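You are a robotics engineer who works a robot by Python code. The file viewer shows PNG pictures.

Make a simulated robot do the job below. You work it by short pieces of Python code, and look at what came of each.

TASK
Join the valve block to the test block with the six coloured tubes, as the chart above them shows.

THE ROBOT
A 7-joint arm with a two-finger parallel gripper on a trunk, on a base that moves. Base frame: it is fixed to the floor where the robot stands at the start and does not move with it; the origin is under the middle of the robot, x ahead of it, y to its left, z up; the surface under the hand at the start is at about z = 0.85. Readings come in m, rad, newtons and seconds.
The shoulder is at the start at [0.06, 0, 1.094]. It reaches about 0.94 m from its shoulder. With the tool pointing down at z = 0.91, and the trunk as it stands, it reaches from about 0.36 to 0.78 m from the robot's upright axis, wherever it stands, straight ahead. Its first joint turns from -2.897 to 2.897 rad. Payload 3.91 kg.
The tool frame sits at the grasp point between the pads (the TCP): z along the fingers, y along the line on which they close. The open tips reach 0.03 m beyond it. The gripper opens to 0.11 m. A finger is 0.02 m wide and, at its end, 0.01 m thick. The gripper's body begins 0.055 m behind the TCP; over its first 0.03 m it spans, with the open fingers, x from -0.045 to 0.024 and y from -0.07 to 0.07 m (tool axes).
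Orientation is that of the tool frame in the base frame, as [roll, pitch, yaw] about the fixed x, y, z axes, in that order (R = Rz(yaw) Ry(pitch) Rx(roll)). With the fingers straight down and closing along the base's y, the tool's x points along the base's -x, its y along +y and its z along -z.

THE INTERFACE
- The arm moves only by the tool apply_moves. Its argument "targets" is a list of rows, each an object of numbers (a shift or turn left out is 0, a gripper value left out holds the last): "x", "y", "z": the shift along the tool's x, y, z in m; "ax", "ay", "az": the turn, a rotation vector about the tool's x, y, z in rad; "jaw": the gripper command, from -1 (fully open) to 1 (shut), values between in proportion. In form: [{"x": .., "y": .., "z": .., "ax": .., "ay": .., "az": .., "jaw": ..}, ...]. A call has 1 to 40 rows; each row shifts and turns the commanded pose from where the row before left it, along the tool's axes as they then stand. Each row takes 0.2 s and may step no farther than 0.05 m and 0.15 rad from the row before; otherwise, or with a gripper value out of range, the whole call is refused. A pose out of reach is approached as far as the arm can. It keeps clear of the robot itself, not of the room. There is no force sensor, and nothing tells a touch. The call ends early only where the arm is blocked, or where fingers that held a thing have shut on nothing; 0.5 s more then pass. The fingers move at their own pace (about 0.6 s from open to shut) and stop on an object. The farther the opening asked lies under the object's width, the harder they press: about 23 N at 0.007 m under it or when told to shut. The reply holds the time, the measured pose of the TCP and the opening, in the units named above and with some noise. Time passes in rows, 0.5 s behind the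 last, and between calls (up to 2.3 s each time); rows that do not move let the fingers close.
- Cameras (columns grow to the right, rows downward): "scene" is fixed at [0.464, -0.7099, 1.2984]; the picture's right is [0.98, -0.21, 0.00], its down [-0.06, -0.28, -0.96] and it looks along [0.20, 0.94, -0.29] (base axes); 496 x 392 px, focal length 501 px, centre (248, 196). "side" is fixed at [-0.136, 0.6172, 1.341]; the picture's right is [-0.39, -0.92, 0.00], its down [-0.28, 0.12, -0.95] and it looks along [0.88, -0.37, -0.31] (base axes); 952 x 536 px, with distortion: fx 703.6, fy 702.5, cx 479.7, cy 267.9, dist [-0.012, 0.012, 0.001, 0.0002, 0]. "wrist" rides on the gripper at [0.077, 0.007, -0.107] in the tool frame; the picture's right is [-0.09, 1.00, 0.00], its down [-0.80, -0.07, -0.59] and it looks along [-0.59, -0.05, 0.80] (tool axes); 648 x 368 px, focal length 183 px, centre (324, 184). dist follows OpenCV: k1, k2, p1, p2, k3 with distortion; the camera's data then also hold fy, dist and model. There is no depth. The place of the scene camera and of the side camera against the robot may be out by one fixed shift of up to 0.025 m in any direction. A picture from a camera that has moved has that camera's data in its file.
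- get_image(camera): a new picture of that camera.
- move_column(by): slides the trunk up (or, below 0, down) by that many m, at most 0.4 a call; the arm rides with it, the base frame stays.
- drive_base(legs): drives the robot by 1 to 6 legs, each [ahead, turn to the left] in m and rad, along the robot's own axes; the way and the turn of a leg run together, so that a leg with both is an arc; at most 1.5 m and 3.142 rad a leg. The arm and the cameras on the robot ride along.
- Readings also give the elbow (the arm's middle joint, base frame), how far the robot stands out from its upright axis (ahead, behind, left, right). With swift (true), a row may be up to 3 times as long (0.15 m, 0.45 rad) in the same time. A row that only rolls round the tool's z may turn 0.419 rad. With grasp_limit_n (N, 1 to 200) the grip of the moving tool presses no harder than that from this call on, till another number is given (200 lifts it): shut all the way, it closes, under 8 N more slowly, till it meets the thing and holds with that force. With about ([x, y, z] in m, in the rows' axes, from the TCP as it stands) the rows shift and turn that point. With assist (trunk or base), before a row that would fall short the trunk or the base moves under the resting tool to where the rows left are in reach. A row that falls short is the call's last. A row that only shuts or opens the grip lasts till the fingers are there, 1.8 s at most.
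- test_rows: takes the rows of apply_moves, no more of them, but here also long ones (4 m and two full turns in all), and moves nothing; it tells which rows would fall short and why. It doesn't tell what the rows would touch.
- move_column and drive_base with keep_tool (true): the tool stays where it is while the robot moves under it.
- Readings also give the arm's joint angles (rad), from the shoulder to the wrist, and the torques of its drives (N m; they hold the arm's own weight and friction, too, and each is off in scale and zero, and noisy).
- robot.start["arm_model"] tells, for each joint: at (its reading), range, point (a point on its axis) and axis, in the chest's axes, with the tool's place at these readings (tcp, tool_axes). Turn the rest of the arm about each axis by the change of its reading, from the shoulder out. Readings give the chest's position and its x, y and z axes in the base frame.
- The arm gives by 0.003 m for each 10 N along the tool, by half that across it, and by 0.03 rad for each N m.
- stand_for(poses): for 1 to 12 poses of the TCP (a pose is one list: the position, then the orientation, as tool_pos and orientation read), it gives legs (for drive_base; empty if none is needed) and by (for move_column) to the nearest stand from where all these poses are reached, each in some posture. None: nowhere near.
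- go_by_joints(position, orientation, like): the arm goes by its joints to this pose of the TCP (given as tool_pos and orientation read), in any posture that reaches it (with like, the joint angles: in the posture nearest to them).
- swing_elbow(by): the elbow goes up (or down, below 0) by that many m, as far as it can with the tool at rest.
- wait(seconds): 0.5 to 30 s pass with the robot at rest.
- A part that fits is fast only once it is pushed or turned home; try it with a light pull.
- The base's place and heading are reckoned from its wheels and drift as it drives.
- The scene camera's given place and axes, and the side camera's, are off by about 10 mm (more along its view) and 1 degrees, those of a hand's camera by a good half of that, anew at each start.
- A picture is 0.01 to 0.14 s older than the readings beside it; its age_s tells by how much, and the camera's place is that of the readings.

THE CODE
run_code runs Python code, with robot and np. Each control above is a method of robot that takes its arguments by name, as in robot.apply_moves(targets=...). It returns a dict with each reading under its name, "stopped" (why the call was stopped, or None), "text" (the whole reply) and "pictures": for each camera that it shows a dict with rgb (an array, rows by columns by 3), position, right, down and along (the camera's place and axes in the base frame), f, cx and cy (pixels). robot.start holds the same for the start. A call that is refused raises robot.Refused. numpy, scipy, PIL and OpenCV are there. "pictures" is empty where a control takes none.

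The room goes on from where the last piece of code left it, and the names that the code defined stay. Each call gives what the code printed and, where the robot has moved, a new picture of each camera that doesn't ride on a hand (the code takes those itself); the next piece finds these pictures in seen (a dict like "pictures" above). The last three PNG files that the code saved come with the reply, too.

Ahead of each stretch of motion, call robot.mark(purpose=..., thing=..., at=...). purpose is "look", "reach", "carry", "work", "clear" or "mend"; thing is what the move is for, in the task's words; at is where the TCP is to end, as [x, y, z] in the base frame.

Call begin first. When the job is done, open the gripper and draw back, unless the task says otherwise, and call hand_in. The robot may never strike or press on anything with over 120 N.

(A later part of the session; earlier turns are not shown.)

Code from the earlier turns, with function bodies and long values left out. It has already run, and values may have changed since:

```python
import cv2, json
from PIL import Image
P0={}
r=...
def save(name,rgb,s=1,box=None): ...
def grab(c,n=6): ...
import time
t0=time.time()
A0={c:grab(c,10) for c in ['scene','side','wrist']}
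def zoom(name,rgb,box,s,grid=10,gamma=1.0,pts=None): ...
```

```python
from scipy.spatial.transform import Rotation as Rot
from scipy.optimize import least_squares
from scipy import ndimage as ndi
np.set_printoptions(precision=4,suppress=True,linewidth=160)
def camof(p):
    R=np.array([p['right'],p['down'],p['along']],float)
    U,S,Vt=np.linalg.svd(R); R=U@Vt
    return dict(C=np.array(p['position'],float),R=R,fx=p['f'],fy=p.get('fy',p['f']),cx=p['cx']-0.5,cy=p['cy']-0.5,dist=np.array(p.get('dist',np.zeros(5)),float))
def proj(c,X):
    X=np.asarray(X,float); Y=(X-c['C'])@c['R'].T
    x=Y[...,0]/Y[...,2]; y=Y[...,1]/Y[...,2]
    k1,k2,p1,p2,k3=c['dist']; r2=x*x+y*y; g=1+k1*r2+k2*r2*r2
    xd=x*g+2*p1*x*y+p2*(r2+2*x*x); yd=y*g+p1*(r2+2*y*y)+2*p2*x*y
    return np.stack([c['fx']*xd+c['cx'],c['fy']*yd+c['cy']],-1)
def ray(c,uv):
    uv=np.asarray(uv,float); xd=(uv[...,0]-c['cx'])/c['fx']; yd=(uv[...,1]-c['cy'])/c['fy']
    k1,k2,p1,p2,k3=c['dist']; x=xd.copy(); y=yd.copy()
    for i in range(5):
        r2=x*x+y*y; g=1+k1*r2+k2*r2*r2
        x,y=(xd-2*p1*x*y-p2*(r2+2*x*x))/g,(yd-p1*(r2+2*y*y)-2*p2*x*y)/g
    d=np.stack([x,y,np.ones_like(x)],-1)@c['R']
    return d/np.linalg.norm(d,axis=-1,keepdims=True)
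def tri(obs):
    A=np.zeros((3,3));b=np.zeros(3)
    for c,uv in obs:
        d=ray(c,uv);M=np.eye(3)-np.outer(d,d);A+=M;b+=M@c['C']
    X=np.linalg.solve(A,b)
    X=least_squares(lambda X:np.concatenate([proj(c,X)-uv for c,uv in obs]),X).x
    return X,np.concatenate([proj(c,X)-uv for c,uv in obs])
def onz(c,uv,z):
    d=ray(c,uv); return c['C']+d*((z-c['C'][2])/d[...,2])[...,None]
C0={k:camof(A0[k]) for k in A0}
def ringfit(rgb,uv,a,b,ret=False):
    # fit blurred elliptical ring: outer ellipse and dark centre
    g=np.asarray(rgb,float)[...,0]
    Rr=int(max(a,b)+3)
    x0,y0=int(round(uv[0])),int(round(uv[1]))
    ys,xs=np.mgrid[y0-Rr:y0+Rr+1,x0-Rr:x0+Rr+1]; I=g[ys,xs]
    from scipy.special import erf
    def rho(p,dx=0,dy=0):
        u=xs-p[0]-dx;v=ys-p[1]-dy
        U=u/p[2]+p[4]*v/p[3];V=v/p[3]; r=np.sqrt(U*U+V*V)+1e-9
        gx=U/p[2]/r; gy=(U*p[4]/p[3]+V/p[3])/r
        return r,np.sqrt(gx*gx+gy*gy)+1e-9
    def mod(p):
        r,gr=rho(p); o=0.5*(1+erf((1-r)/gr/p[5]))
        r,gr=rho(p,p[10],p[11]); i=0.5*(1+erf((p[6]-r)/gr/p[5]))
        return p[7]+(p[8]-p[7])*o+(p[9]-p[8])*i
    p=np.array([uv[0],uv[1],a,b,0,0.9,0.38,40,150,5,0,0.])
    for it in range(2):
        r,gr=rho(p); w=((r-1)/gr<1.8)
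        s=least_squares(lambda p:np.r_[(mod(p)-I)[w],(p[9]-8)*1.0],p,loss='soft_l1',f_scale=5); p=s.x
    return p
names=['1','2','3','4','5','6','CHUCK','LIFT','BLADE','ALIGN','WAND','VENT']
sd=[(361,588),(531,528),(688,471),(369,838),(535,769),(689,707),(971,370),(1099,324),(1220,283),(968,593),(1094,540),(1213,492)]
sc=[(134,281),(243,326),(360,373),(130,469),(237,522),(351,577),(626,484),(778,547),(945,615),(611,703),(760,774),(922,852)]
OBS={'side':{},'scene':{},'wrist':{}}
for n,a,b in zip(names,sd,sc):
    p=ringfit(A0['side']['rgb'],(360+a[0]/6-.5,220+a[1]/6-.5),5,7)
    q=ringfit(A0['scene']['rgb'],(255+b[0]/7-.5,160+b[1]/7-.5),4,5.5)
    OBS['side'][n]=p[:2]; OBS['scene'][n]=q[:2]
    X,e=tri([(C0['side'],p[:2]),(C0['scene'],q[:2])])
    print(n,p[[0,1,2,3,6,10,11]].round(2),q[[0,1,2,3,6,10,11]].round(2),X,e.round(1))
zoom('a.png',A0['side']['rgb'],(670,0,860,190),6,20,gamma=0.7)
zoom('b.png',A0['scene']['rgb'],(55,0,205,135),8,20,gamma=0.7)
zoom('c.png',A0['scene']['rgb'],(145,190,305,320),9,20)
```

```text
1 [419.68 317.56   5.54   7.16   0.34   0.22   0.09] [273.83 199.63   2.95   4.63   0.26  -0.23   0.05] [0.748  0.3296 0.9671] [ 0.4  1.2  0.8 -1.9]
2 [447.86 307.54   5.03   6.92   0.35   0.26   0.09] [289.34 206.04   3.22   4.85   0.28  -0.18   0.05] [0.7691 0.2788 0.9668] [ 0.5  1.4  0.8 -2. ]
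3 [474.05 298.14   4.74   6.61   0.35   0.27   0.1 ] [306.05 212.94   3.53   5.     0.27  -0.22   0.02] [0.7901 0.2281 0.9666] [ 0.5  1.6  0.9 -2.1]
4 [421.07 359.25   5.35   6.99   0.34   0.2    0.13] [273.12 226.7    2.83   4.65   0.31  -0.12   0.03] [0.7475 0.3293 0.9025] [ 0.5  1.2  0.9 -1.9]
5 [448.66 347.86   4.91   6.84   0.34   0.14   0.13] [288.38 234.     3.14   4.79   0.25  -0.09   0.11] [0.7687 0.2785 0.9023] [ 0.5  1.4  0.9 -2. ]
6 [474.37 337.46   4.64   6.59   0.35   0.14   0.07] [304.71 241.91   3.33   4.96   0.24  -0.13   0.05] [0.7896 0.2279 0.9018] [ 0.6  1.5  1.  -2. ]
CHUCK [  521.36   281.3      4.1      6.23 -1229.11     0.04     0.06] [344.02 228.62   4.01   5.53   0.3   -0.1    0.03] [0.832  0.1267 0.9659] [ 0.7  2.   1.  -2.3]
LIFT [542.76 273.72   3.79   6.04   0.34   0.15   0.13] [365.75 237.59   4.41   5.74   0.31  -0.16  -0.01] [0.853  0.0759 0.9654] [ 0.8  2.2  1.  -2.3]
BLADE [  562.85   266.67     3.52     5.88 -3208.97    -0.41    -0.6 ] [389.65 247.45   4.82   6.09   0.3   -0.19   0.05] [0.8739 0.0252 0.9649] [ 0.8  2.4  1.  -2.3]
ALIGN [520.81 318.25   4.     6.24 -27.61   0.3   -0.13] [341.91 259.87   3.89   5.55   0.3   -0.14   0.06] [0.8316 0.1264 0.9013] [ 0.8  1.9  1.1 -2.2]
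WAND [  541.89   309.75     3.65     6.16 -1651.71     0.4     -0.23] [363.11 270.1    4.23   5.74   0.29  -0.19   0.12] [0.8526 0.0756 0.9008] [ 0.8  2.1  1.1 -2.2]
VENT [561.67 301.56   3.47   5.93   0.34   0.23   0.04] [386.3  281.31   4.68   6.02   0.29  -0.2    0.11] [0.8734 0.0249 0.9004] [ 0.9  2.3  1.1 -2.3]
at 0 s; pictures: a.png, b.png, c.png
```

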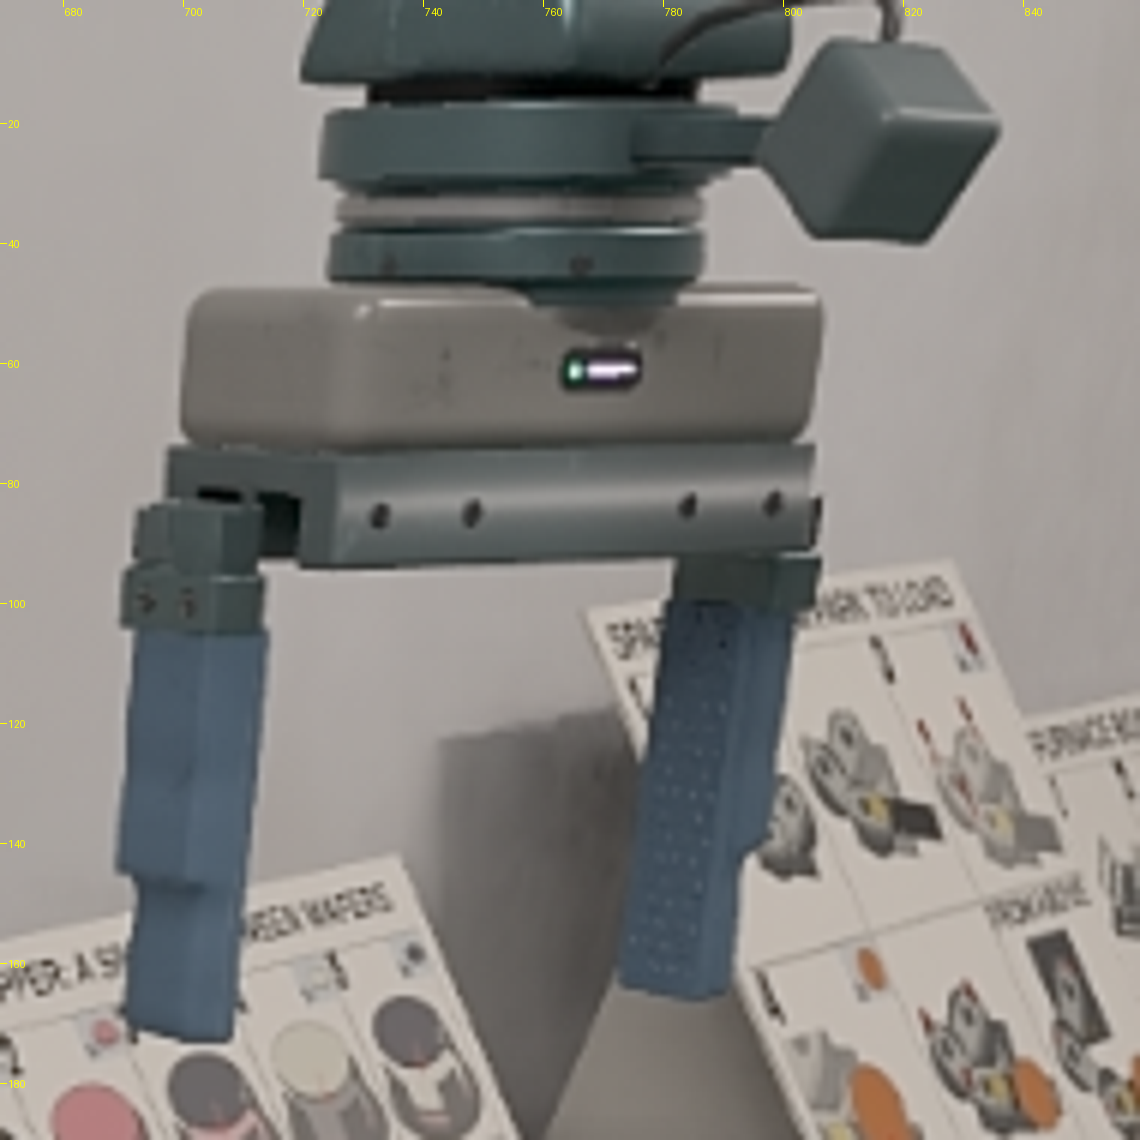

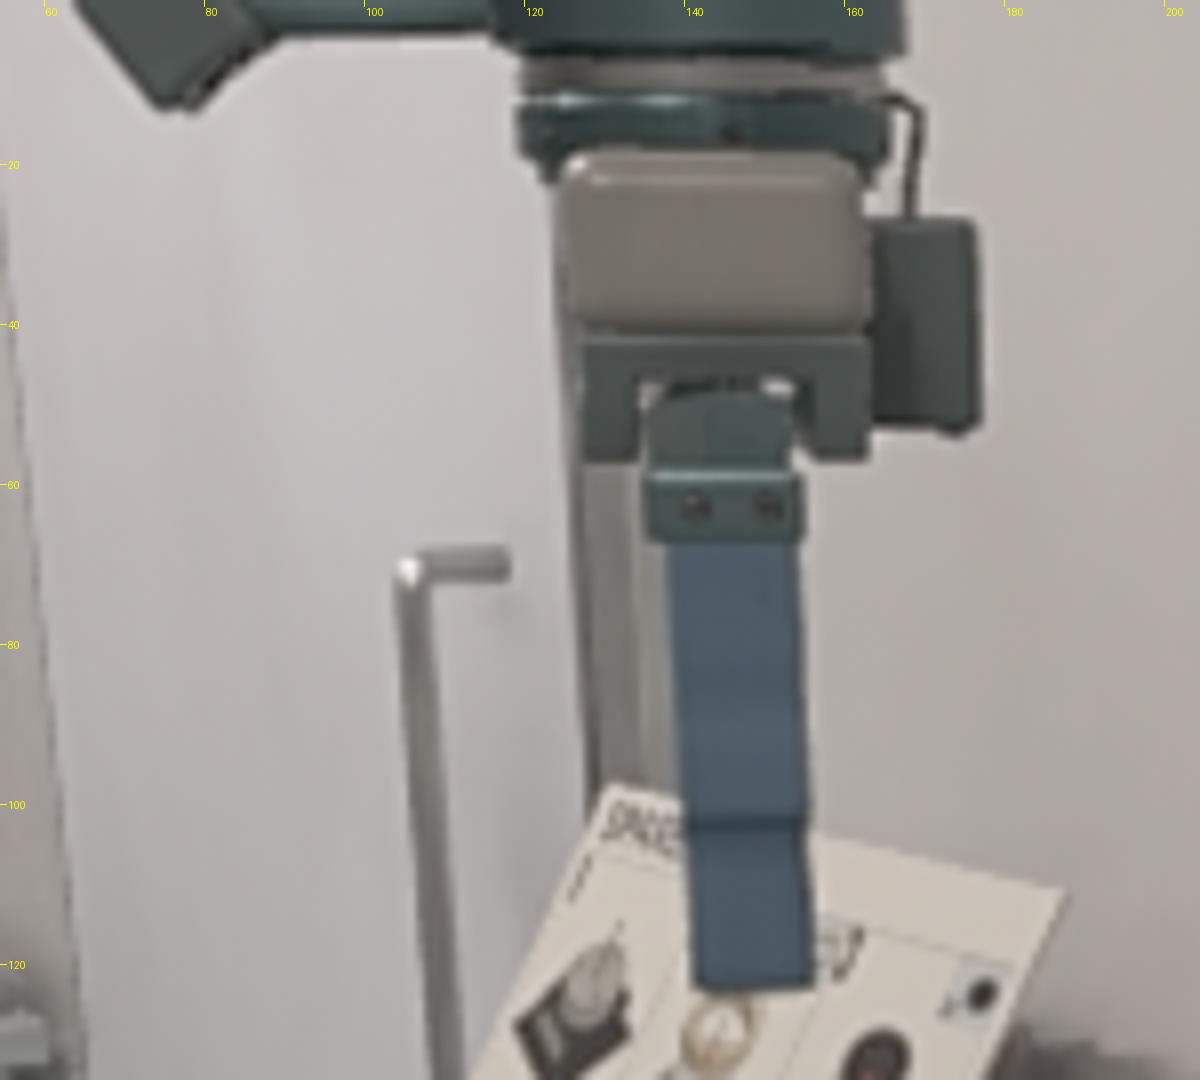

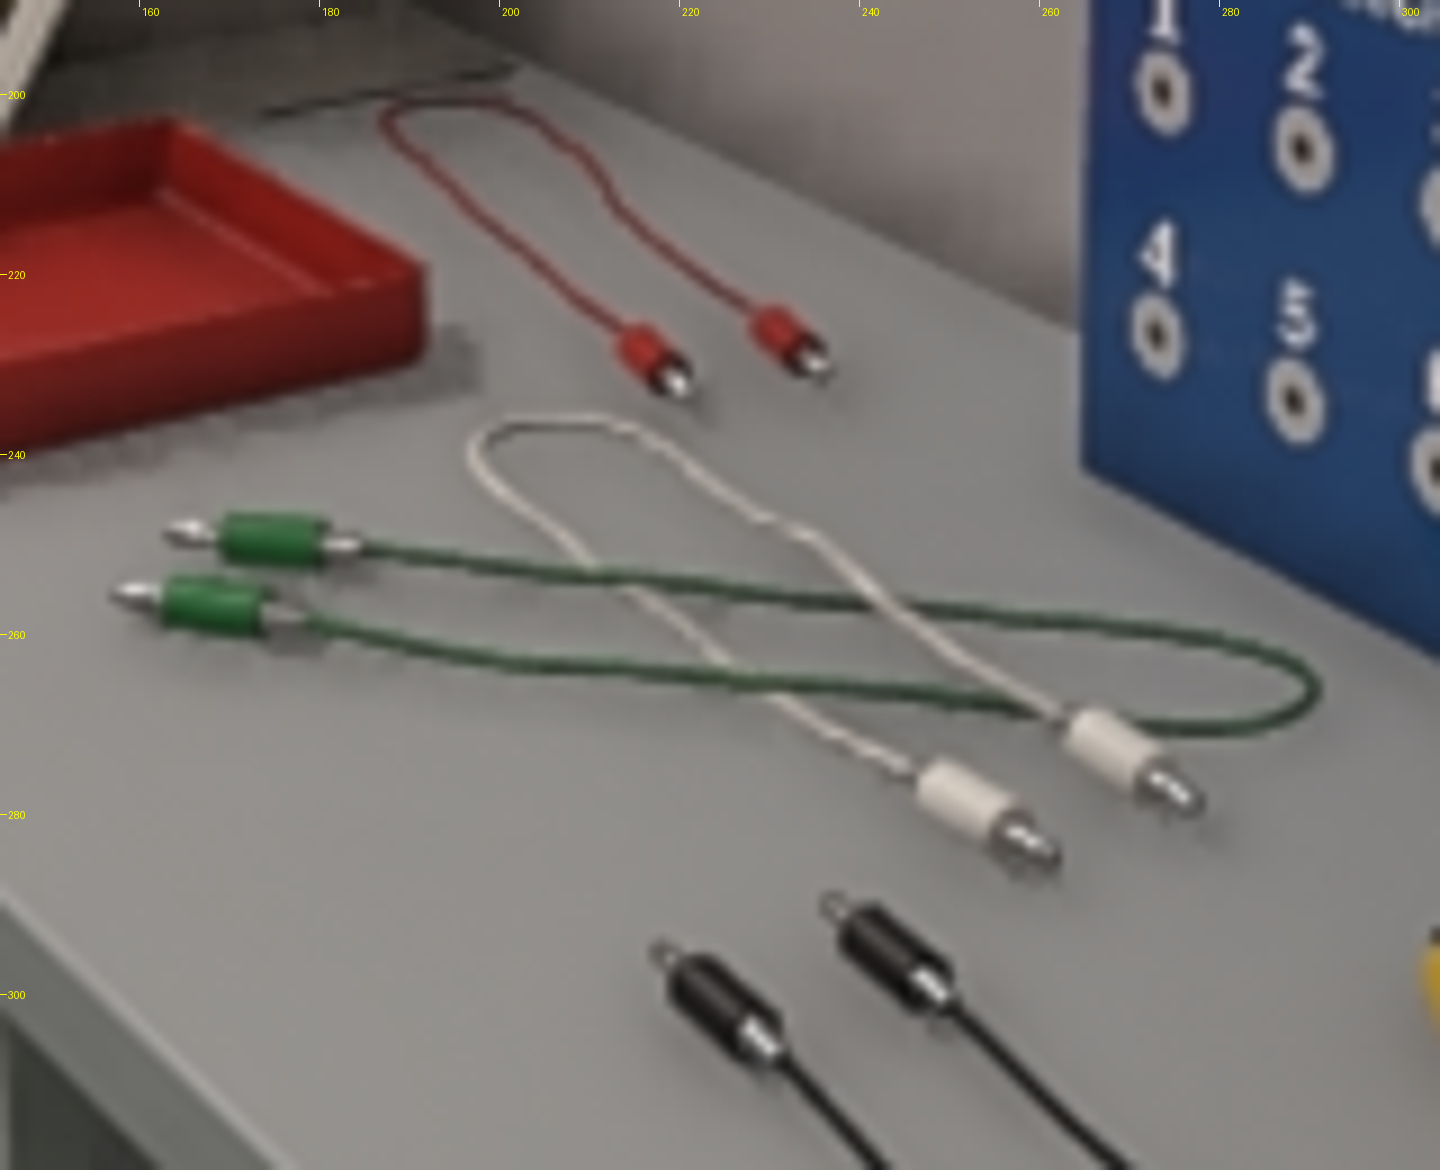

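```python
def Z(box,s,p): return np.array([box[0]+p[0]/s-.5,box[1]+p[1]/s-.5])
PL={'side':{},'scene':{},'wrist':{}}
def add(cam,box,s,d):
    for k,v in d.items(): PL[cam][k]=[Z(box,s,p) for p in v]
add('side',(320,300),5,dict(Rf=[(149,638),(248,606)],Rn=[(214,705),(318,672)],Gl=[(780,838),(779,918)],Gr=[(952,838),(942,915)],Wf=[(1047,400),(1103,375)],Wn=[(1166,443),(1219,414)],Yf=[(1222,234),(1141,251)],Yn=[(1320,283),(1231,294)],Kf=[(1398,453),(1330,484)],Kn=[(1512,501),(1445,534)]))
add('side',(580,295),9,dict(Bl=[(322,200),(235,157)],Br=[(497,175),(405,128)]))
add('scene',(145,190),9,dict(Rf=[(786,340),(828,375)],Rn=[(651,358),(690,393)],Gl=[(273,540),(165,533)],Gr=[(212,605),(110,595)],Wf=[(1116,750),(1200,808)],Wn=[(970,800),(1058,860)],Kf=[(895,957),(823,899)],Kn=[(724,1008),(654,947)]))
add('scene',(200,275),7,dict(Yn=[(754,180),(736,127)],Yf=[(909,148),(867,94)],Bl=[(1470,432),(1580,416)],Br=[(1560,540),(1673,520)]))
add('wrist',(255,70),7,dict(Gr=[(1273,195),(1337,112)],Gl=[(1370,235),(1428,149)],Rn=[(1560,502),(1483,523)],Rf=[(1543,589),(1468,607)],Wn=[(836,621),(768,651)],Wf=[(872,694),(808,718)],Kn=[(657,483),(731,456)],Kf=[(690,568),(760,541)],Yn=[(605,789),(664,791)],Yf=[(627,863),(684,858)],Bl=[(341,999)],Br=[(262,1001)]))
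OBS['wrist']={'6':Z((255,70),7,(984,902)),'ALIGN':Z((255,70),7,(757,982))}
for k in PL['side']:
    X,e=tri([(C0[c],PL[c][k][0]) for c in ['side','scene']]);T,e2=tri([(C0[c],PL[c][k][1]) for c in ['side','scene']])
    print(k,X,T-X,np.linalg.norm(T-X).round(4),e.round(1),onz(C0['wrist'],PL['wrist'][k][0],0.8565))
def Rof(o): return Rot.from_euler('xyz',o).as_matrix()
p0=np.array([0.4862,0.0232,1.2284]);R0=Rof(robot.start['orientation'])
print(robot.start['tool_pos'],robot.start['orientation'],robot.start['width'])
def fingerpts(w):
    return np.array([[sx*0.01,sy*(w/2+t),z] for sy in(1,-1) for sx in (1,-1) for t,z in ((0,0.03),(0.01,0.03),(0,0.0),(0,-0.03))])
F=p0+fingerpts(0.11)@R0.T
zoom('a.png',A0['wrist']['rgb'],(170,130,500,280),5,20,gamma=0.6,pts=proj(C0['wrist'],F))
zoom('b.png',A0['side']['rgb'],(680,90,820,185),10,10,gamma=0.7,pts=proj(C0['side'],F))
zoom('c.png',A0['scene']['rgb'],(120,55,180,135),10,10,gamma=0.7,pts=proj(C0['scene'],F))
```

```text
Rf [0.6741 0.4539 0.861 ] [ 0.0065 -0.0281 -0.0005] 0.0289 [ 0.4  0.9  0.9 -1.6] [0.6907 0.4456 0.8565]
Rn [0.635  0.4465 0.8615] [ 0.006  -0.0286 -0.0006] 0.0293 [ 0.4  0.9  0.9 -1.6] [0.6515 0.4369 0.8565]
Gl [0.5243 0.3384 0.862 ] [-0.0265  0.0116 -0.0015] 0.029 [ 0.6  1.   1.3 -1.9] [0.5425 0.3298 0.8565]
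Gr [0.5075 0.3013 0.8624] [-0.0239  0.0141 -0.0017] 0.0278 [ 0.7  1.2  1.5 -2.1] [0.5263 0.2923 0.8565]
Wf [0.6988 0.1784 0.8622] [ 0.0125 -0.0256 -0.0029] 0.0287 [ 0.7  1.5  1.2 -1.9] [0.7184 0.1734 0.8565]
Wn [0.6611 0.1593 0.8625] [ 0.0137 -0.0256 -0.0027] 0.0292 [ 0.7  1.3  1.1 -1.7] [0.6806 0.1549 0.8565]
Yf [0.7861 0.0686 0.8591] [-0.0004  0.0307  0.    ] 0.0307 [ 0.9  2.   1.2 -2.2] [0.805  0.0645 0.8565]
Yn [0.7402 0.0591 0.8597] [ 0.0051  0.0297 -0.0005] 0.0301 [ 0.9  1.9  1.2 -2. ] [0.7599 0.0553 0.8565]
Kf [0.6324 0.0985 0.86  ] [-0.0091  0.0283  0.0003] 0.0297 [ 1.   1.7  1.4 -2.1] [0.6507 0.0934 0.8565]
Kn [0.595  0.0847 0.8602] [-0.0094  0.0282  0.0004] 0.0297 [ 1.1  1.7  1.6 -2.1] [0.6127 0.0801 0.8565]
Bl [ 0.8623 -0.083   0.858 ] [ 0.0288  0.0021 -0.0009] 0.0288 [ 1.2  2.7  1.3 -2.2] [ 0.8846 -0.0871  0.8565]
Br [ 0.8603 -0.1245  0.8573] [ 0.0288  0.0025 -0.0003] 0.0289 [ 1.3  2.8  1.3 -2.2] [ 0.8825 -0.1287  0.8565]
[0.4862, 0.0232, 1.2284] [3.141, 0.0, 3.141] 0.1097
at 0 s; pictures: a.png, b.png, c.png
```

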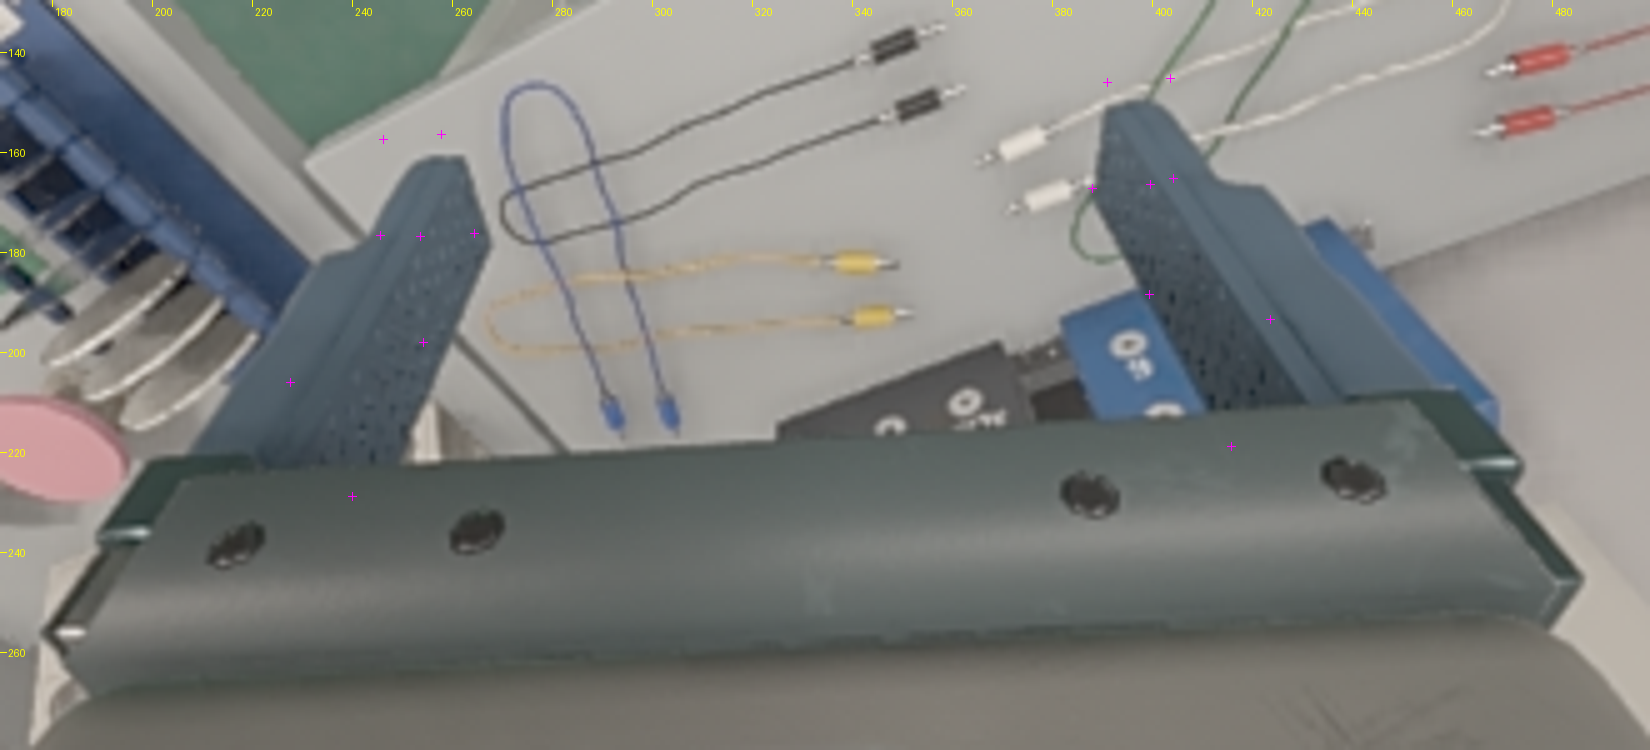

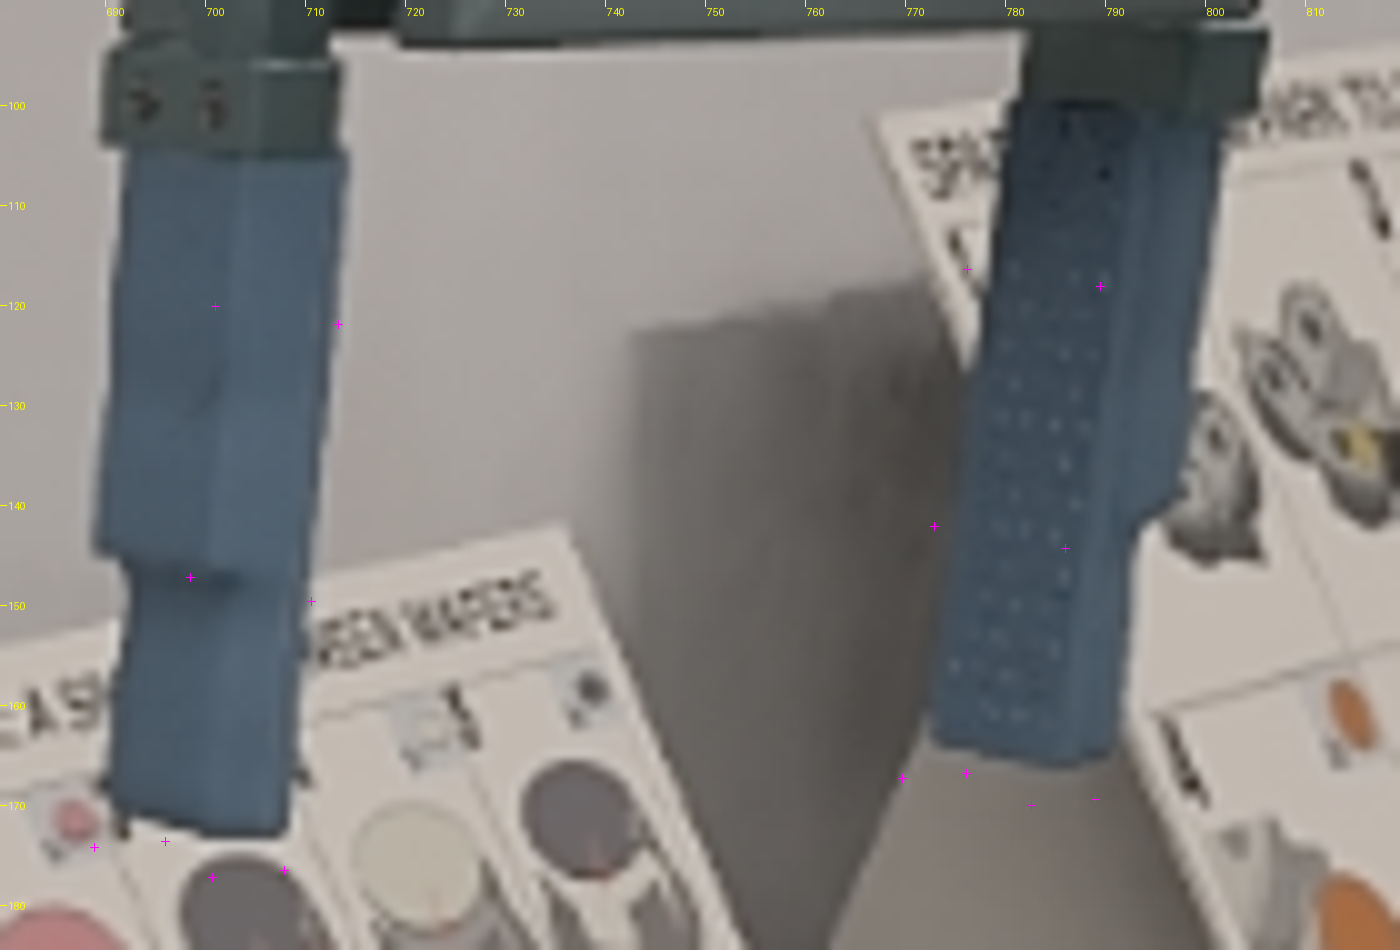

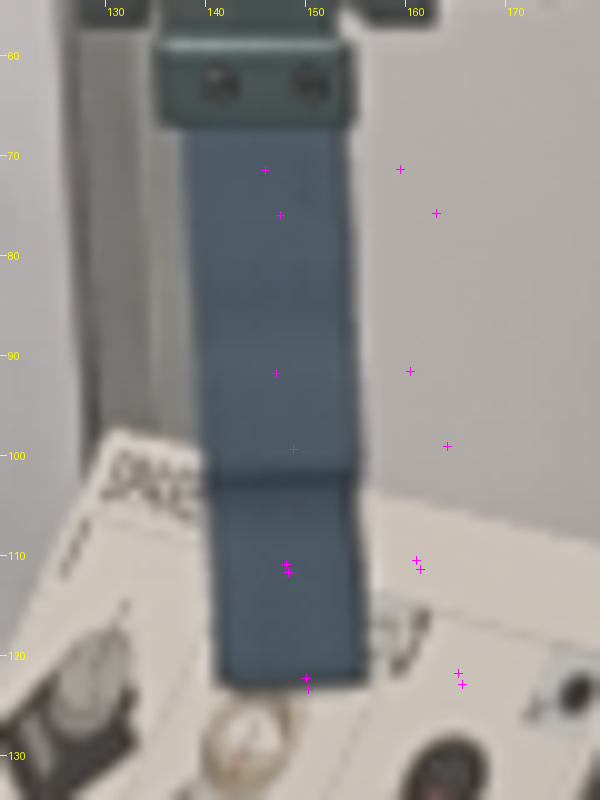

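```python
# nominal hand-eye
HE0=dict(t=R0.T@(C0['wrist']['C']-p0),R=C0['wrist']['R']@R0)
print(HE0)
GRID={n:(i%3+(4 if i>=6 else 0),1-(i%6)//3) for i,n in enumerate(names)}
PK=list(PL['side'].keys())
TOOLOBS=[] # cam,p,R,point in tool,uv,sigma
for pt,uv in [((-.01,.065,.03),(108,815)),((.01,.055,.03),(288,838)),((-.01,-.055,.03),(930,743)),((.01,-.065,.03),(1118,762))]:
    TOOLOBS.append(('side',p0,R0,np.array(pt),Z((680,90),10,uv),0.5))
for pt,uv in [((.01,-.065,.03),(216,690)),((-.01,-.065,.03),(370,686))]:
    TOOLOBS.append(('scene',p0,R0,np.array(pt),Z((120,55),10,uv),0.5))
for pt,uv in [((.01,-.055,.03),(466,154)),((-.01,-.055,.03),(493,243)),((.01,.055,.03),(1103,102)),((-.01,.055,.03),(1091,199)),((.01,-.065,.03),(413,160)),((.01,.065,.03),(1164,98))]:
    TOOLOBS.append(('wrist',p0,R0,np.array(pt),Z((170,130),5,uv),0.7))
PORTOBS=[(c,p0,R0,n,OBS[c][n],0.15 if c!='wrist' else 0.3) for c in OBS for n in OBS[c]]
# block corners (u along the face from port 1, bottom/top)
CORN=[('side','vl',0,Z((360,220),6,(268,1067))),('side','vr',0,Z((360,220),6,(776,836))),('side','tl',0,Z((360,220),6,(884,789))),('side','tr',0,Z((360,220),6,(1276,614))),
('side','vl',1,Z((360,220),6,(240,407))),('side','vr',1,Z((360,220),6,(777,240))),('side','tl',1,Z((360,220),6,(886,206))),('side','tr',1,Z((360,220),6,(1296,81))),
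('scene','vl',0,Z((255,160),7,(69,574))),('scene','vr',0,Z((255,160),7,(424,761))),('scene','tl',0,Z((255,160),7,(520,813))),('scene','tr',0,Z((255,160),7,(1015,1078))),
('scene','vl',1,Z((255,160),7,(78,97))),('scene','vr',1,Z((255,160),7,(452,230))),('scene','tl',1,Z((255,160),7,(554,263))),('scene','tr',1,Z((255,160),7,(1085,450)))]
def unpack(x):
    K={}
    for i,c in enumerate(['scene','side']):
        d=dict(C0[c]); d['C']=C0[c]['C']+x[6*i:6*i+3]; d['R']=Rot.from_rotvec(x[6*i+3:6*i+6]).as_matrix()@C0[c]['R']; K[c]=d
    K['het']=HE0['t']+x[12:15]; K['heR']=Rot.from_rotvec(x[15:18]).as_matrix()@HE0['R']
    K['o']=x[18:21]; K['h']=x[21]; K['zt']=x[22]; K['pu']=x[23]; K['pv']=x[24]; K['hp']=x[25]; K['top']=x[26]
    K['cu']=dict(zip(['vl','vr','tl','tr'],x[27:31]))
    K['n']=np.array([np.cos(x[21]),np.sin(x[21]),0]); K['u']=np.array([np.sin(x[21]),-np.cos(x[21]),0])
    K['fs']=x[31:34]
    for i,c in enumerate(['scene','side']):
        K[c]['fx']=C0[c]['fx']*(1+x[31+i]);K[c]['fy']=C0[c]['fy']*(1+x[31+i])
    K['k1']=x[34]
    K['pl']={k:np.array([x[35+2*i],x[36+2*i],x[22]+x[25]]) for i,k in enumerate(PK)}
    return K
def cam(c,p=None,R=None,K_=None):
    k=K_ or K
    if c!='wrist': return k[c]
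    d=dict(C0['wrist']); d['C']=p+R@k['het']; d['R']=k['heR']@R.T; d['fx']=d['fy']=C0['wrist']['fx']*(1+k['fs'][2]); d['dist']=np.array([k['k1'],0,0,0,0]); return d
def port(n,K_=None):
    k=K_ or K; a,b=GRID[n]; return k['o']+k['u']*a*k['pu']+np.array([0,0,b*k['pv']])
def res(x):
    k=unpack(x); r=[]
    r+= [x[0:3]/0.015,x[3:6]/0.015,x[6:9]/0.015,x[9:12]/0.015,x[12:15]/0.006,x[15:18]/0.008,x[31:34]/0.003,[x[34]/0.0005]]
    r+= [[(x[22]-0.85)/0.005,(x[23]-0.055)/0.0003,(x[24]-0.065)/0.0003]]
    for c,p,R,pt,uv,s in TOOLOBS: r.append((proj(cam(c,p,R,k),p+R@pt)-uv)/s)
    for c,p,R,n,uv,s in PORTOBS: r.append((proj(cam(c,p,R,k),port(n,k))-uv)/s)
    for c,n,t,uv in CORN:
        X=k['o']+k['u']*k['cu'][n]; X[2]=k['zt']+t*k['top']; r.append((proj(k[c],X)-uv)/0.4)
    for c in PL:
        cc=cam(c,p0,R0,k)
        for n in PK: r.append((proj(cc,k['pl'][n])-PL[c][n][0])/0.3)
    return np.concatenate(r)
x=np.zeros(35+24); x[18:31]=[0.7475,0.329,0.9,0.393,0.85,0.055,0.065,0.008,0.16,-0.03,0.14,0.19,0.36]
for i,k in enumerate(PK): x[35+2*i:37+2*i]=tri([(C0[c],PL[c][k][0]) for c in ['side','scene']])[0][:2]
s=least_squares(res,x,x_scale=0.01); XB=s.x; K=unpack(XB)
sd_=np.sqrt(np.diag(np.linalg.inv(s.jac.T@s.jac)))
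print(np.sqrt(np.mean(s.fun**2))); print(XB[:35]); print(sd_[:35]); print(s.fun[25:49].round(1))
def toT(X):
    d=np.asarray(X)-K['o']; return np.stack([d@K['u'],-d@K['n'],np.asarray(X)[...,2]-K['zt']],-1)
def fromT(u,d,h):
    X=K['o']+np.multiply.outer(u,K['u'])-np.multiply.outer(d,K['n']); X[...,2]=K['zt']+h; return X
for k in PK: print(k,K['pl'][k],toT(K['pl'][k]))
def top(rgb,c,name=None,ur=(-0.5,0.62),dr=(-0.08,0.36),h=0.004,s=1500):
    from PIL import ImageDraw
    U,D=np.meshgrid(np.arange(ur[0],ur[1],1/s),np.arange(dr[0],dr[1],1/s))
    X=fromT(U,D,h); uv=proj(c,X).astype(np.float32); uv[((X-c['C'])@c['R'][2])<0.01]=-10
    im=Image.fromarray(np.clip(cv2.remap(np.asarray(rgb,np.float32),uv[...,0],uv[...,1],cv2.INTER_CUBIC),0,255).astype(np.uint8))
    d=ImageDraw.Draw(im)
    for u in np.arange(np.ceil(ur[0]*20)/20,ur[1],0.05):
        d.text(((u-ur[0])*s,2),'%.2f'%u,fill=(255,255,0))
        for v in np.arange(np.ceil(dr[0]*20)/20,dr[1],0.05):
            X_,Y_=(u-ur[0])*s,(v-dr[0])*s; d.ellipse([X_-1,Y_-1,X_+1,Y_+1],fill=(0,255,255))
    for v in np.arange(np.ceil(dr[0]*20)/20,dr[1],0.05): d.text((2,(v-dr[0])*s),'%.2f'%v,fill=(255,255,0))
    if name: im.save(name)
    return im
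top(A0['side']['rgb'],K['side'],'a.png'); top(A0['wrist']['rgb'],cam('wrist',p0,R0),'b.png')
```

```text
{'t': array([ 0.0778,  0.0063, -0.1069]), 'R': array([[-0.0859,  0.9963,  0.0013],
       [-0.8018, -0.0683, -0.5936],
       [-0.5913, -0.052 ,  0.8047]])}
0.6799210292025966
[ 0.012  -0.0036  0.003   0.0023 -0.0017  0.009   0.0056 -0.0076 -0.006  -0.0022  0.0039 -0.0036  0.0049 -0.0021 -0.0049 -0.0068 -0.0032 -0.0035  0.7601
  0.3247  0.8989  0.396   0.8508  0.0549  0.065   0.0061  0.1671 -0.034   0.1439  0.1857  0.3637 -0.0014  0.0003 -0.0008 -0.0001]
[0.0025 0.0035 0.0012 0.0011 0.0034 0.0015 0.0037 0.0028 0.0013 0.0011 0.0034 0.0014 0.0006 0.0006 0.0007 0.0019 0.0029 0.0027 0.0016 0.0016 0.001  0.0034
 0.0012 0.0002 0.0002 0.0004 0.0006 0.0005 0.0006 0.0007 0.0012 0.0028 0.0027 0.0024 0.0005]
[-0.9 -0.2  1.6 -0.3 -1.1  0.   0.4  0.2 -0.1  0.  -0.1  0.1  0.2 -0.4  1.1  0.9  0.1 -0.1 -0.5  0.9 -0.6 -0.8 -0.2 -0.3]
Rf [0.6859 0.4498 0.8569] [-0.144   0.0202  0.0061]
Rn [0.6468 0.4421 0.8569] [-0.152   0.0592  0.0061]
Gl [0.5359 0.3334 0.8569] [-0.0945  0.2035  0.0061]
Gr [0.5194 0.2961 0.8569] [-0.0664  0.2331  0.0061]
Wf [0.7122 0.1739 0.8569] [0.1206 0.1023 0.0061]
Wn [0.6742 0.1549 0.8569] [0.1236 0.1447 0.0061]
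Yf [0.7993 0.0645 0.8569] [0.2552 0.0642 0.0061]
Yn [0.7533 0.055  0.8569] [0.2462 0.1103 0.0061]
Kf [0.6444 0.0942 0.8569] [0.1681 0.1956 0.0061]
Kn [0.6067 0.0806 0.8569] [0.1661 0.2357 0.0061]
Bl [ 0.8768 -0.087   0.8569] [0.4249 0.0512 0.0061]
Br [ 0.8748 -0.1286  0.8569] [0.4625 0.069  0.0061]
at 0 s; pictures: a.png, b.png
```

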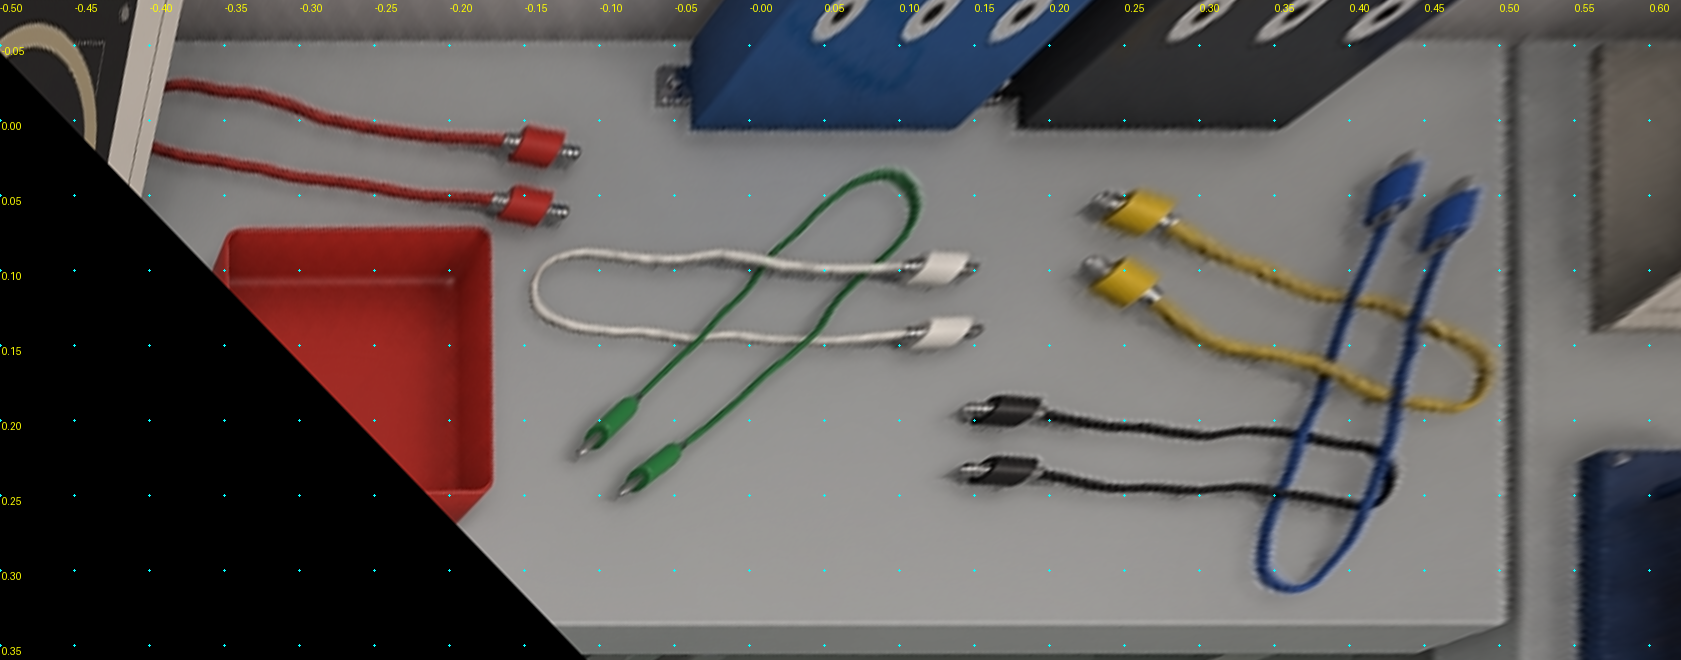

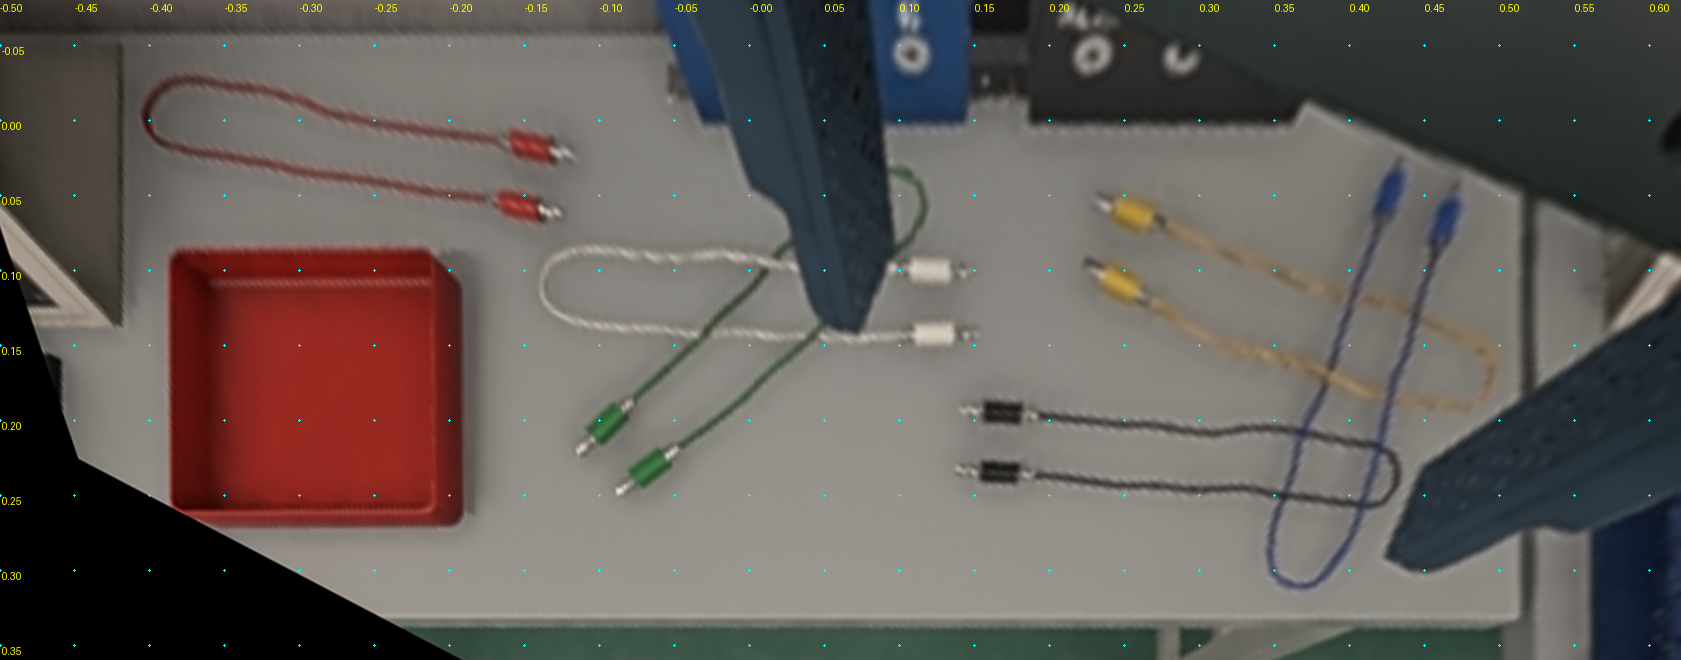

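```python
AM=robot.start['arm_model']; QA=np.array(AM['at']); QR=np.array(AM['range']); JP=np.array(AM['point']); JA=np.array(AM['axis']); JA/=np.linalg.norm(JA,axis=1)[:,None]
def fk(q,full=False):
    R=np.eye(3);t=np.zeros(3);pts=[];axs=[]
    for i in range(7):
        pts.append(R@JP[i]+t);axs.append(R@JA[i])
        Ri=Rot.from_rotvec(JA[i]*(q[i]-QA[i])).as_matrix(); t=t+R@(JP[i]-Ri@JP[i]); R=R@Ri
    p=R@np.array(AM['tcp'])+t; Rt=R@np.array(AM['tool_axes']).T
    return (p,Rt,np.array(pts),np.array(axs)) if full else (p,Rt)
def ik(p,R,q,ch,hd,it=80):
    Rb=Rot.from_euler('z',hd).as_matrix(); p=Rb.T@(p-ch);R=Rb.T@R;q=q.copy()
    for i in range(it):
        P,Rt,pts,axs=fk(q,True); e=np.r_[p-P,0.3*Rot.from_matrix(R@Rt.T).as_rotvec()]
        J=np.r_[np.cross(axs,P-pts).T,0.3*axs.T]; Ji=J.T@np.linalg.inv(J@J.T+1e-4*np.eye(6))
        g=np.zeros(7);g[2]=-q[2]*0.3
        dq=Ji@e+(np.eye(7)-Ji@J)@g; dq*=min(1,0.2/np.abs(dq).max()); q=np.clip(q+dq,QR[:,0],QR[:,1])
        if np.abs(dq).max()<1e-3: break
    return q,np.linalg.norm(e),np.linalg.svd(J)[1][-1]
TH=np.radians(30)
def Rg(yaw,th=None):
    th=TH if th is None else th
    f=np.array([np.cos(yaw),np.sin(yaw),0]);up=np.array([0,0,1.])
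    z=f*np.sin(th)-up*np.cos(th); x=-f*np.cos(th)-up*np.sin(th)
    return np.array([x,np.cross(z,x),z]).T
GP=np.array([0.0012,0,0.028])
PY={}
for k in PK:
    T=np.mean([onz(cam(c,p0,R0),PL[c][k][1],0.857)-onz(cam(c,p0,R0),PL[c][k][0],0.857) for c in PL if len(PL[c][k])>1],0); PY[k]=np.arctan2(T[1],T[0])
print({k:round(np.degrees(v)) for k,v in PY.items()})
poses={k:(K['pl'][k]-Rg(PY[k])@GP,Rg(PY[k])) for k in PK}
for n in ['1','4','6','ALIGN','VENT','BLADE']:
    poses[n]=(port(n)-0.04*K['n']-Rg(K['h'])@GP,Rg(K['h']))
for a,b,dz in [(0.13,0.39,0),(0.13,0.39,-0.12),(0.15,0.39,-0.18)]:
    ch=np.array([a*np.sinc(b/2/np.pi)*np.cos(b/2),a*np.sinc(b/2/np.pi)*np.sin(b/2),1.093+dz]); print('stand',a,b,dz,toT(ch))
    for k,(p,R) in poses.items():
        q,e,sv=ik(p,R,QA,ch,b); print('  ',k,q.round(2),round(e,4),round(sv,3))
```

```text
{'Rf': -78, 'Rn': -78, 'Gl': 158, 'Gr': 152, 'Wf': -70, 'Wn': -67, 'Yf': 91, 'Yn': 82, 'Kf': 108, 'Kn': 108, 'Bl': 4, 'Br': 4}
stand 0.13 0.39 0 [0.0322 0.6999 0.2422]
   Rf [-0.43  1.25 -0.01  0.77 -0.42  1.45  2.3 ] 0.0 0.066
   Rn [-0.47  1.13 -0.01  1.03 -0.42  1.34  2.39] 0.0 0.091
   Gl [-0.09  0.8   0.01  1.77  0.47  0.99 -2.62] 0.0 0.139
   Gr [-0.02  0.73  0.01  1.92  0.52  0.9  -2.65] 0.0 0.14
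   Wf [-0.06  0.84 -0.01  1.67 -0.73  0.84  2.23] 0.0 0.119
   Wn [-0.06  0.76 -0.01  1.86 -0.82  0.74  2.31] 0.0 0.111
   Yf [ 0.55  1.01  0.01  1.29  0.6   1.03 -2.12] 0.0 0.109
   Yn [ 0.59  0.87  0.01  1.59  0.72  0.85 -2.15] 0.0 0.117
   Kf [ 0.52  0.77  0.01  1.84  0.62  0.88 -2.5 ] 0.0 0.132
   Kn [ 0.56  0.71  0.01  1.97  0.64  0.83 -2.57] 0.0 0.13
   Bl [ 0.64  0.94  0.01  1.45  0.53  0.3  -0.79] 0.0 0.087
   Br [ 0.71  0.96  0.01  1.4   0.55  0.34 -0.86] 0.0 0.087
   1 [-0.09  0.53 -0.02  1.88 -0.13  0.21  0.19] 0.0 0.078
   4 [-0.11  0.65 -0.05  1.9  -0.11  0.06  0.18] 0.0 0.083
   6 [ 0.23  0.66  0.1   1.89  0.29  0.08 -0.46] 0.0 0.079
   ALIGN [ 0.39  0.71  0.04  1.78  0.78  0.23 -1.11] 0.0 0.063
   VENT [ 0.55  0.8   0.01  1.58  0.73  0.39 -1.18] 0.0 0.081
   BLADE [ 0.55  0.7   0.01  1.56  0.57  0.49 -1.  ] 0.0 0.094
stand 0.13 0.39 -0.12 [0.0322 0.6999 0.1222]
   Rf [-0.43  1.1  -0.    0.73 -0.42  1.63  2.22] 0.0 0.062
   Rn [-0.47  0.97 -0.01  1.   -0.41  1.52  2.31] 0.0 0.09
   Gl [-0.09  0.58  0.01  1.74  0.42  1.21 -2.5 ] 0.0 0.147
   Gr [-0.02  0.49  0.01  1.9   0.45  1.13 -2.5 ] 0.0 0.153
   Wf [-0.06  0.63 -0.01  1.65 -0.62  1.02  2.05] 0.0 0.13
   Wn [-0.06  0.53 -0.01  1.84 -0.67  0.93  2.08] 0.0 0.129
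   Yf [ 0.55  0.83  0.01  1.27  0.55  1.21 -1.99] 0.0 0.11
   Yn [ 0.58  0.67  0.01  1.56  0.62  1.03 -1.98] 0.0 0.125
   Kf [ 0.52  0.54  0.01  1.81  0.53  1.09 -2.34] 0.0 0.144
   Kn [ 0.56  0.47  0.    1.95  0.53  1.05 -2.39] 0.0 0.147
   Bl [ 0.63  0.75 -0.    1.42  0.34  0.49 -0.57] 0.0 0.104
   Br [ 0.69  0.77 -0.01  1.38  0.38  0.53 -0.66] 0.0 0.103
   1 [-0.07  0.35  0.01  1.77 -0.08  0.5   0.12] 0.0 0.089
   4 [-0.07  0.44 -0.    1.84 -0.1   0.34  0.15] 0.0002 0.08
   6 [ 0.16  0.45  0.01  1.82  0.21  0.36 -0.34] 0.0 0.081
   ALIGN [ 0.37  0.51  0.01  1.72  0.41  0.45 -0.7 ] 0.0 0.089
   VENT [ 0.55  0.63  0.01  1.52  0.47  0.6  -0.89] 0.0 0.103
   BLADE [ 0.54  0.56  0.    1.43  0.4   0.73 -0.79] 0.0 0.11
stand 0.15 0.39 -0.18 [0.0361 0.6804 0.0622]
   Rf [-0.45  0.98 -0.    0.79 -0.42  1.69  2.22] 0.0 0.069
   Rn [-0.49  0.86 -0.    1.03 -0.4   1.59  2.3 ] 0.0 0.095
   Gl [-0.1   0.45  0.    1.77  0.41  1.3  -2.45] 0.0 0.153
   Gr [-0.03  0.36  0.01  1.91  0.43  1.24 -2.44] 0.0 0.16
   Wf [-0.07  0.5  -0.01  1.67 -0.59  1.11  1.99] 0.0 0.135
   Wn [-0.07  0.39 -0.    1.86 -0.62  1.02  2.  ] 0.0 0.137
   Yf [ 0.56  0.71  0.    1.3   0.53  1.28 -1.96] 0.0 0.115
   Yn [ 0.6   0.55  0.    1.59  0.59  1.11 -1.93] 0.0 0.13
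   Kf [ 0.53  0.41 -0.    1.83  0.5   1.2  -2.29] 0.0 0.151
   Kn [ 0.57  0.33 -0.    1.96  0.5   1.17 -2.34] 0.0 0.156
   Bl [ 0.64  0.63 -0.01  1.45  0.31  0.58 -0.55] 0.0 0.108
   Br [ 0.71  0.66 -0.01  1.4   0.34  0.62 -0.62] 0.0 0.107
   1 [-0.08  0.25  0.01  1.73 -0.07  0.64  0.12] 0.0 0.097
   4 [-0.08  0.31  0.01  1.84 -0.09  0.47  0.15] 0.0 0.082
   6 [ 0.16  0.32  0.01  1.82  0.16  0.48 -0.28] 0.0 0.083
   ALIGN [ 0.37  0.39  0.01  1.72  0.34  0.56 -0.62] 0.0 0.095
   VENT [ 0.56  0.51  0.    1.52  0.43  0.7  -0.84] 0.0 0.109
   BLADE [ 0.55  0.47 -0.01  1.41  0.37  0.84 -0.75] 0.0 0.113
at 0 s; pictures: none, as the robot has not moved
```

```python
LOG=[]
def rd(r,show=True):
    global LAST
    LAST=r; LOG.append({k:v for k,v in r.items() if k!='pictures'})
    p=np.array(r['tool_pos']);R=Rof(r['orientation'])
    if show: print('t',r['t'],'p',p,'T',toT(p),'o',r['orientation'],'w',r['width'],'stop',r['stopped'],'\n  q',r['joint angles'],'tau',r['joint torques'],'chest',r['chest position'])
    return p,R
def wpose(w):
    c=camof(w); R=c['R'].T@HE0['R']; return c['C']-R@HE0['t'],R
robot.mark(purpose='reach',thing='white tube, first plug',at=[float(v) for v in poses['Wf'][0]])
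r=robot.drive_base(legs=[[0.15,0.39]]); p1,R1=rd(r); print(r['text'], list(r['pictures']))
A1={c:grab(c,4) for c in ['scene','side','wrist']}
r=robot.move_column(by=-0.15); p2,R2=rd(r); print(r['text'])
A2={c:grab(c,4) for c in ['scene','side','wrist']}
for A,p,R in [(A1,p1,R1),(A2,p2,R2)]:
    pw,Rw=wpose(A['wrist']); print(pw-p,Rot.from_matrix(R.T@Rw).as_rotvec())
zoom('a.png',A1['wrist']['rgb'],(0,0,648,368),2.7,40);zoom('b.png',A2['wrist']['rgb'],(0,0,648,368),2.7,40)
```

```text
t 1.8 p [0.5867 0.2325 1.2296] T [0.0182 0.1955 0.3788] o [-3.141, 0.001, -2.755] w 0.1097 stop None 
  q [-0.009, 0.103, 0.051, 1.672, -0.005, 1.367, 0.061] tau [0.2, -11.65, 0.08, -8.84, 0.07, -0.05, 0.0] chest [0.145, 0.0274, 1.0934]
t: 1.8
tool_pos: [0.5867, 0.2325, 1.2296]
orientation: [-3.141, 0.001, -2.755]
width: 0.1097
joint angles: [-0.009, 0.103, 0.051, 1.672, -0.005, 1.367, 0.061]
joint torques: [0.2, -11.65, 0.08, -8.84, 0.07, -0.05, 0.0]
elbow: [0.2702, 0.0828, 1.4675]
trunk travel left (down, up): [-0.539, 0.071]
robot x, y, heading: [0.143, 0.0308, 0.388]
stands out: [0.532, 0.25, 0.258, 0.258]
chest position: [0.145, 0.0274, 1.0934]
chest axes: [[0.9268, 0.3755, -0.0003], [-0.3755, 0.9268, -0.0001], [0.0002, 0.0002, 1.0]] []
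t 4.2 p [0.5872 0.2323 1.0798] T [0.0186 0.1951 0.229 ] o [-3.141, 0.001, -2.755] w 0.1097 stop None 
  q [-0.007, 0.103, 0.052, 1.67, -0.005, 1.368, 0.061] tau [0.48, -12.39, -0.25, -8.48, 0.04, -0.14, 0.06] chest [0.1455, 0.0288, 0.9437]
t: 4.2
tool_pos: [0.5872, 0.2323, 1.0798]
orientation: [-3.141, 0.001, -2.755]
width: 0.1097
joint angles: [-0.007, 0.103, 0.052, 1.67, -0.005, 1.368, 0.061]
joint torques: [0.48, -12.39, -0.25, -8.48, 0.04, -0.14, 0.06]
elbow: [0.2679, 0.0803, 1.3182]
trunk travel left (down, up): [-0.389, 0.221]
robot x, y, heading: [0.143, 0.0308, 0.388]
stands out: [0.531, 0.25, 0.258, 0.258]
chest position: [0.1455, 0.0288, 0.9437]
chest axes: [[0.9268, 0.3755, 0.0], [-0.3755, 0.9268, 0.0], [0.0, 0.0, 1.0]]
[ 0.0011  0.0005 -0.0004] [ 0.0003 -0.0002  0.0037]
[ 0.0004 -0.0001 -0.0003] [-0.002  -0.0009  0.0017]
at 4 s; pictures: scene, side, a.png, b.png
```

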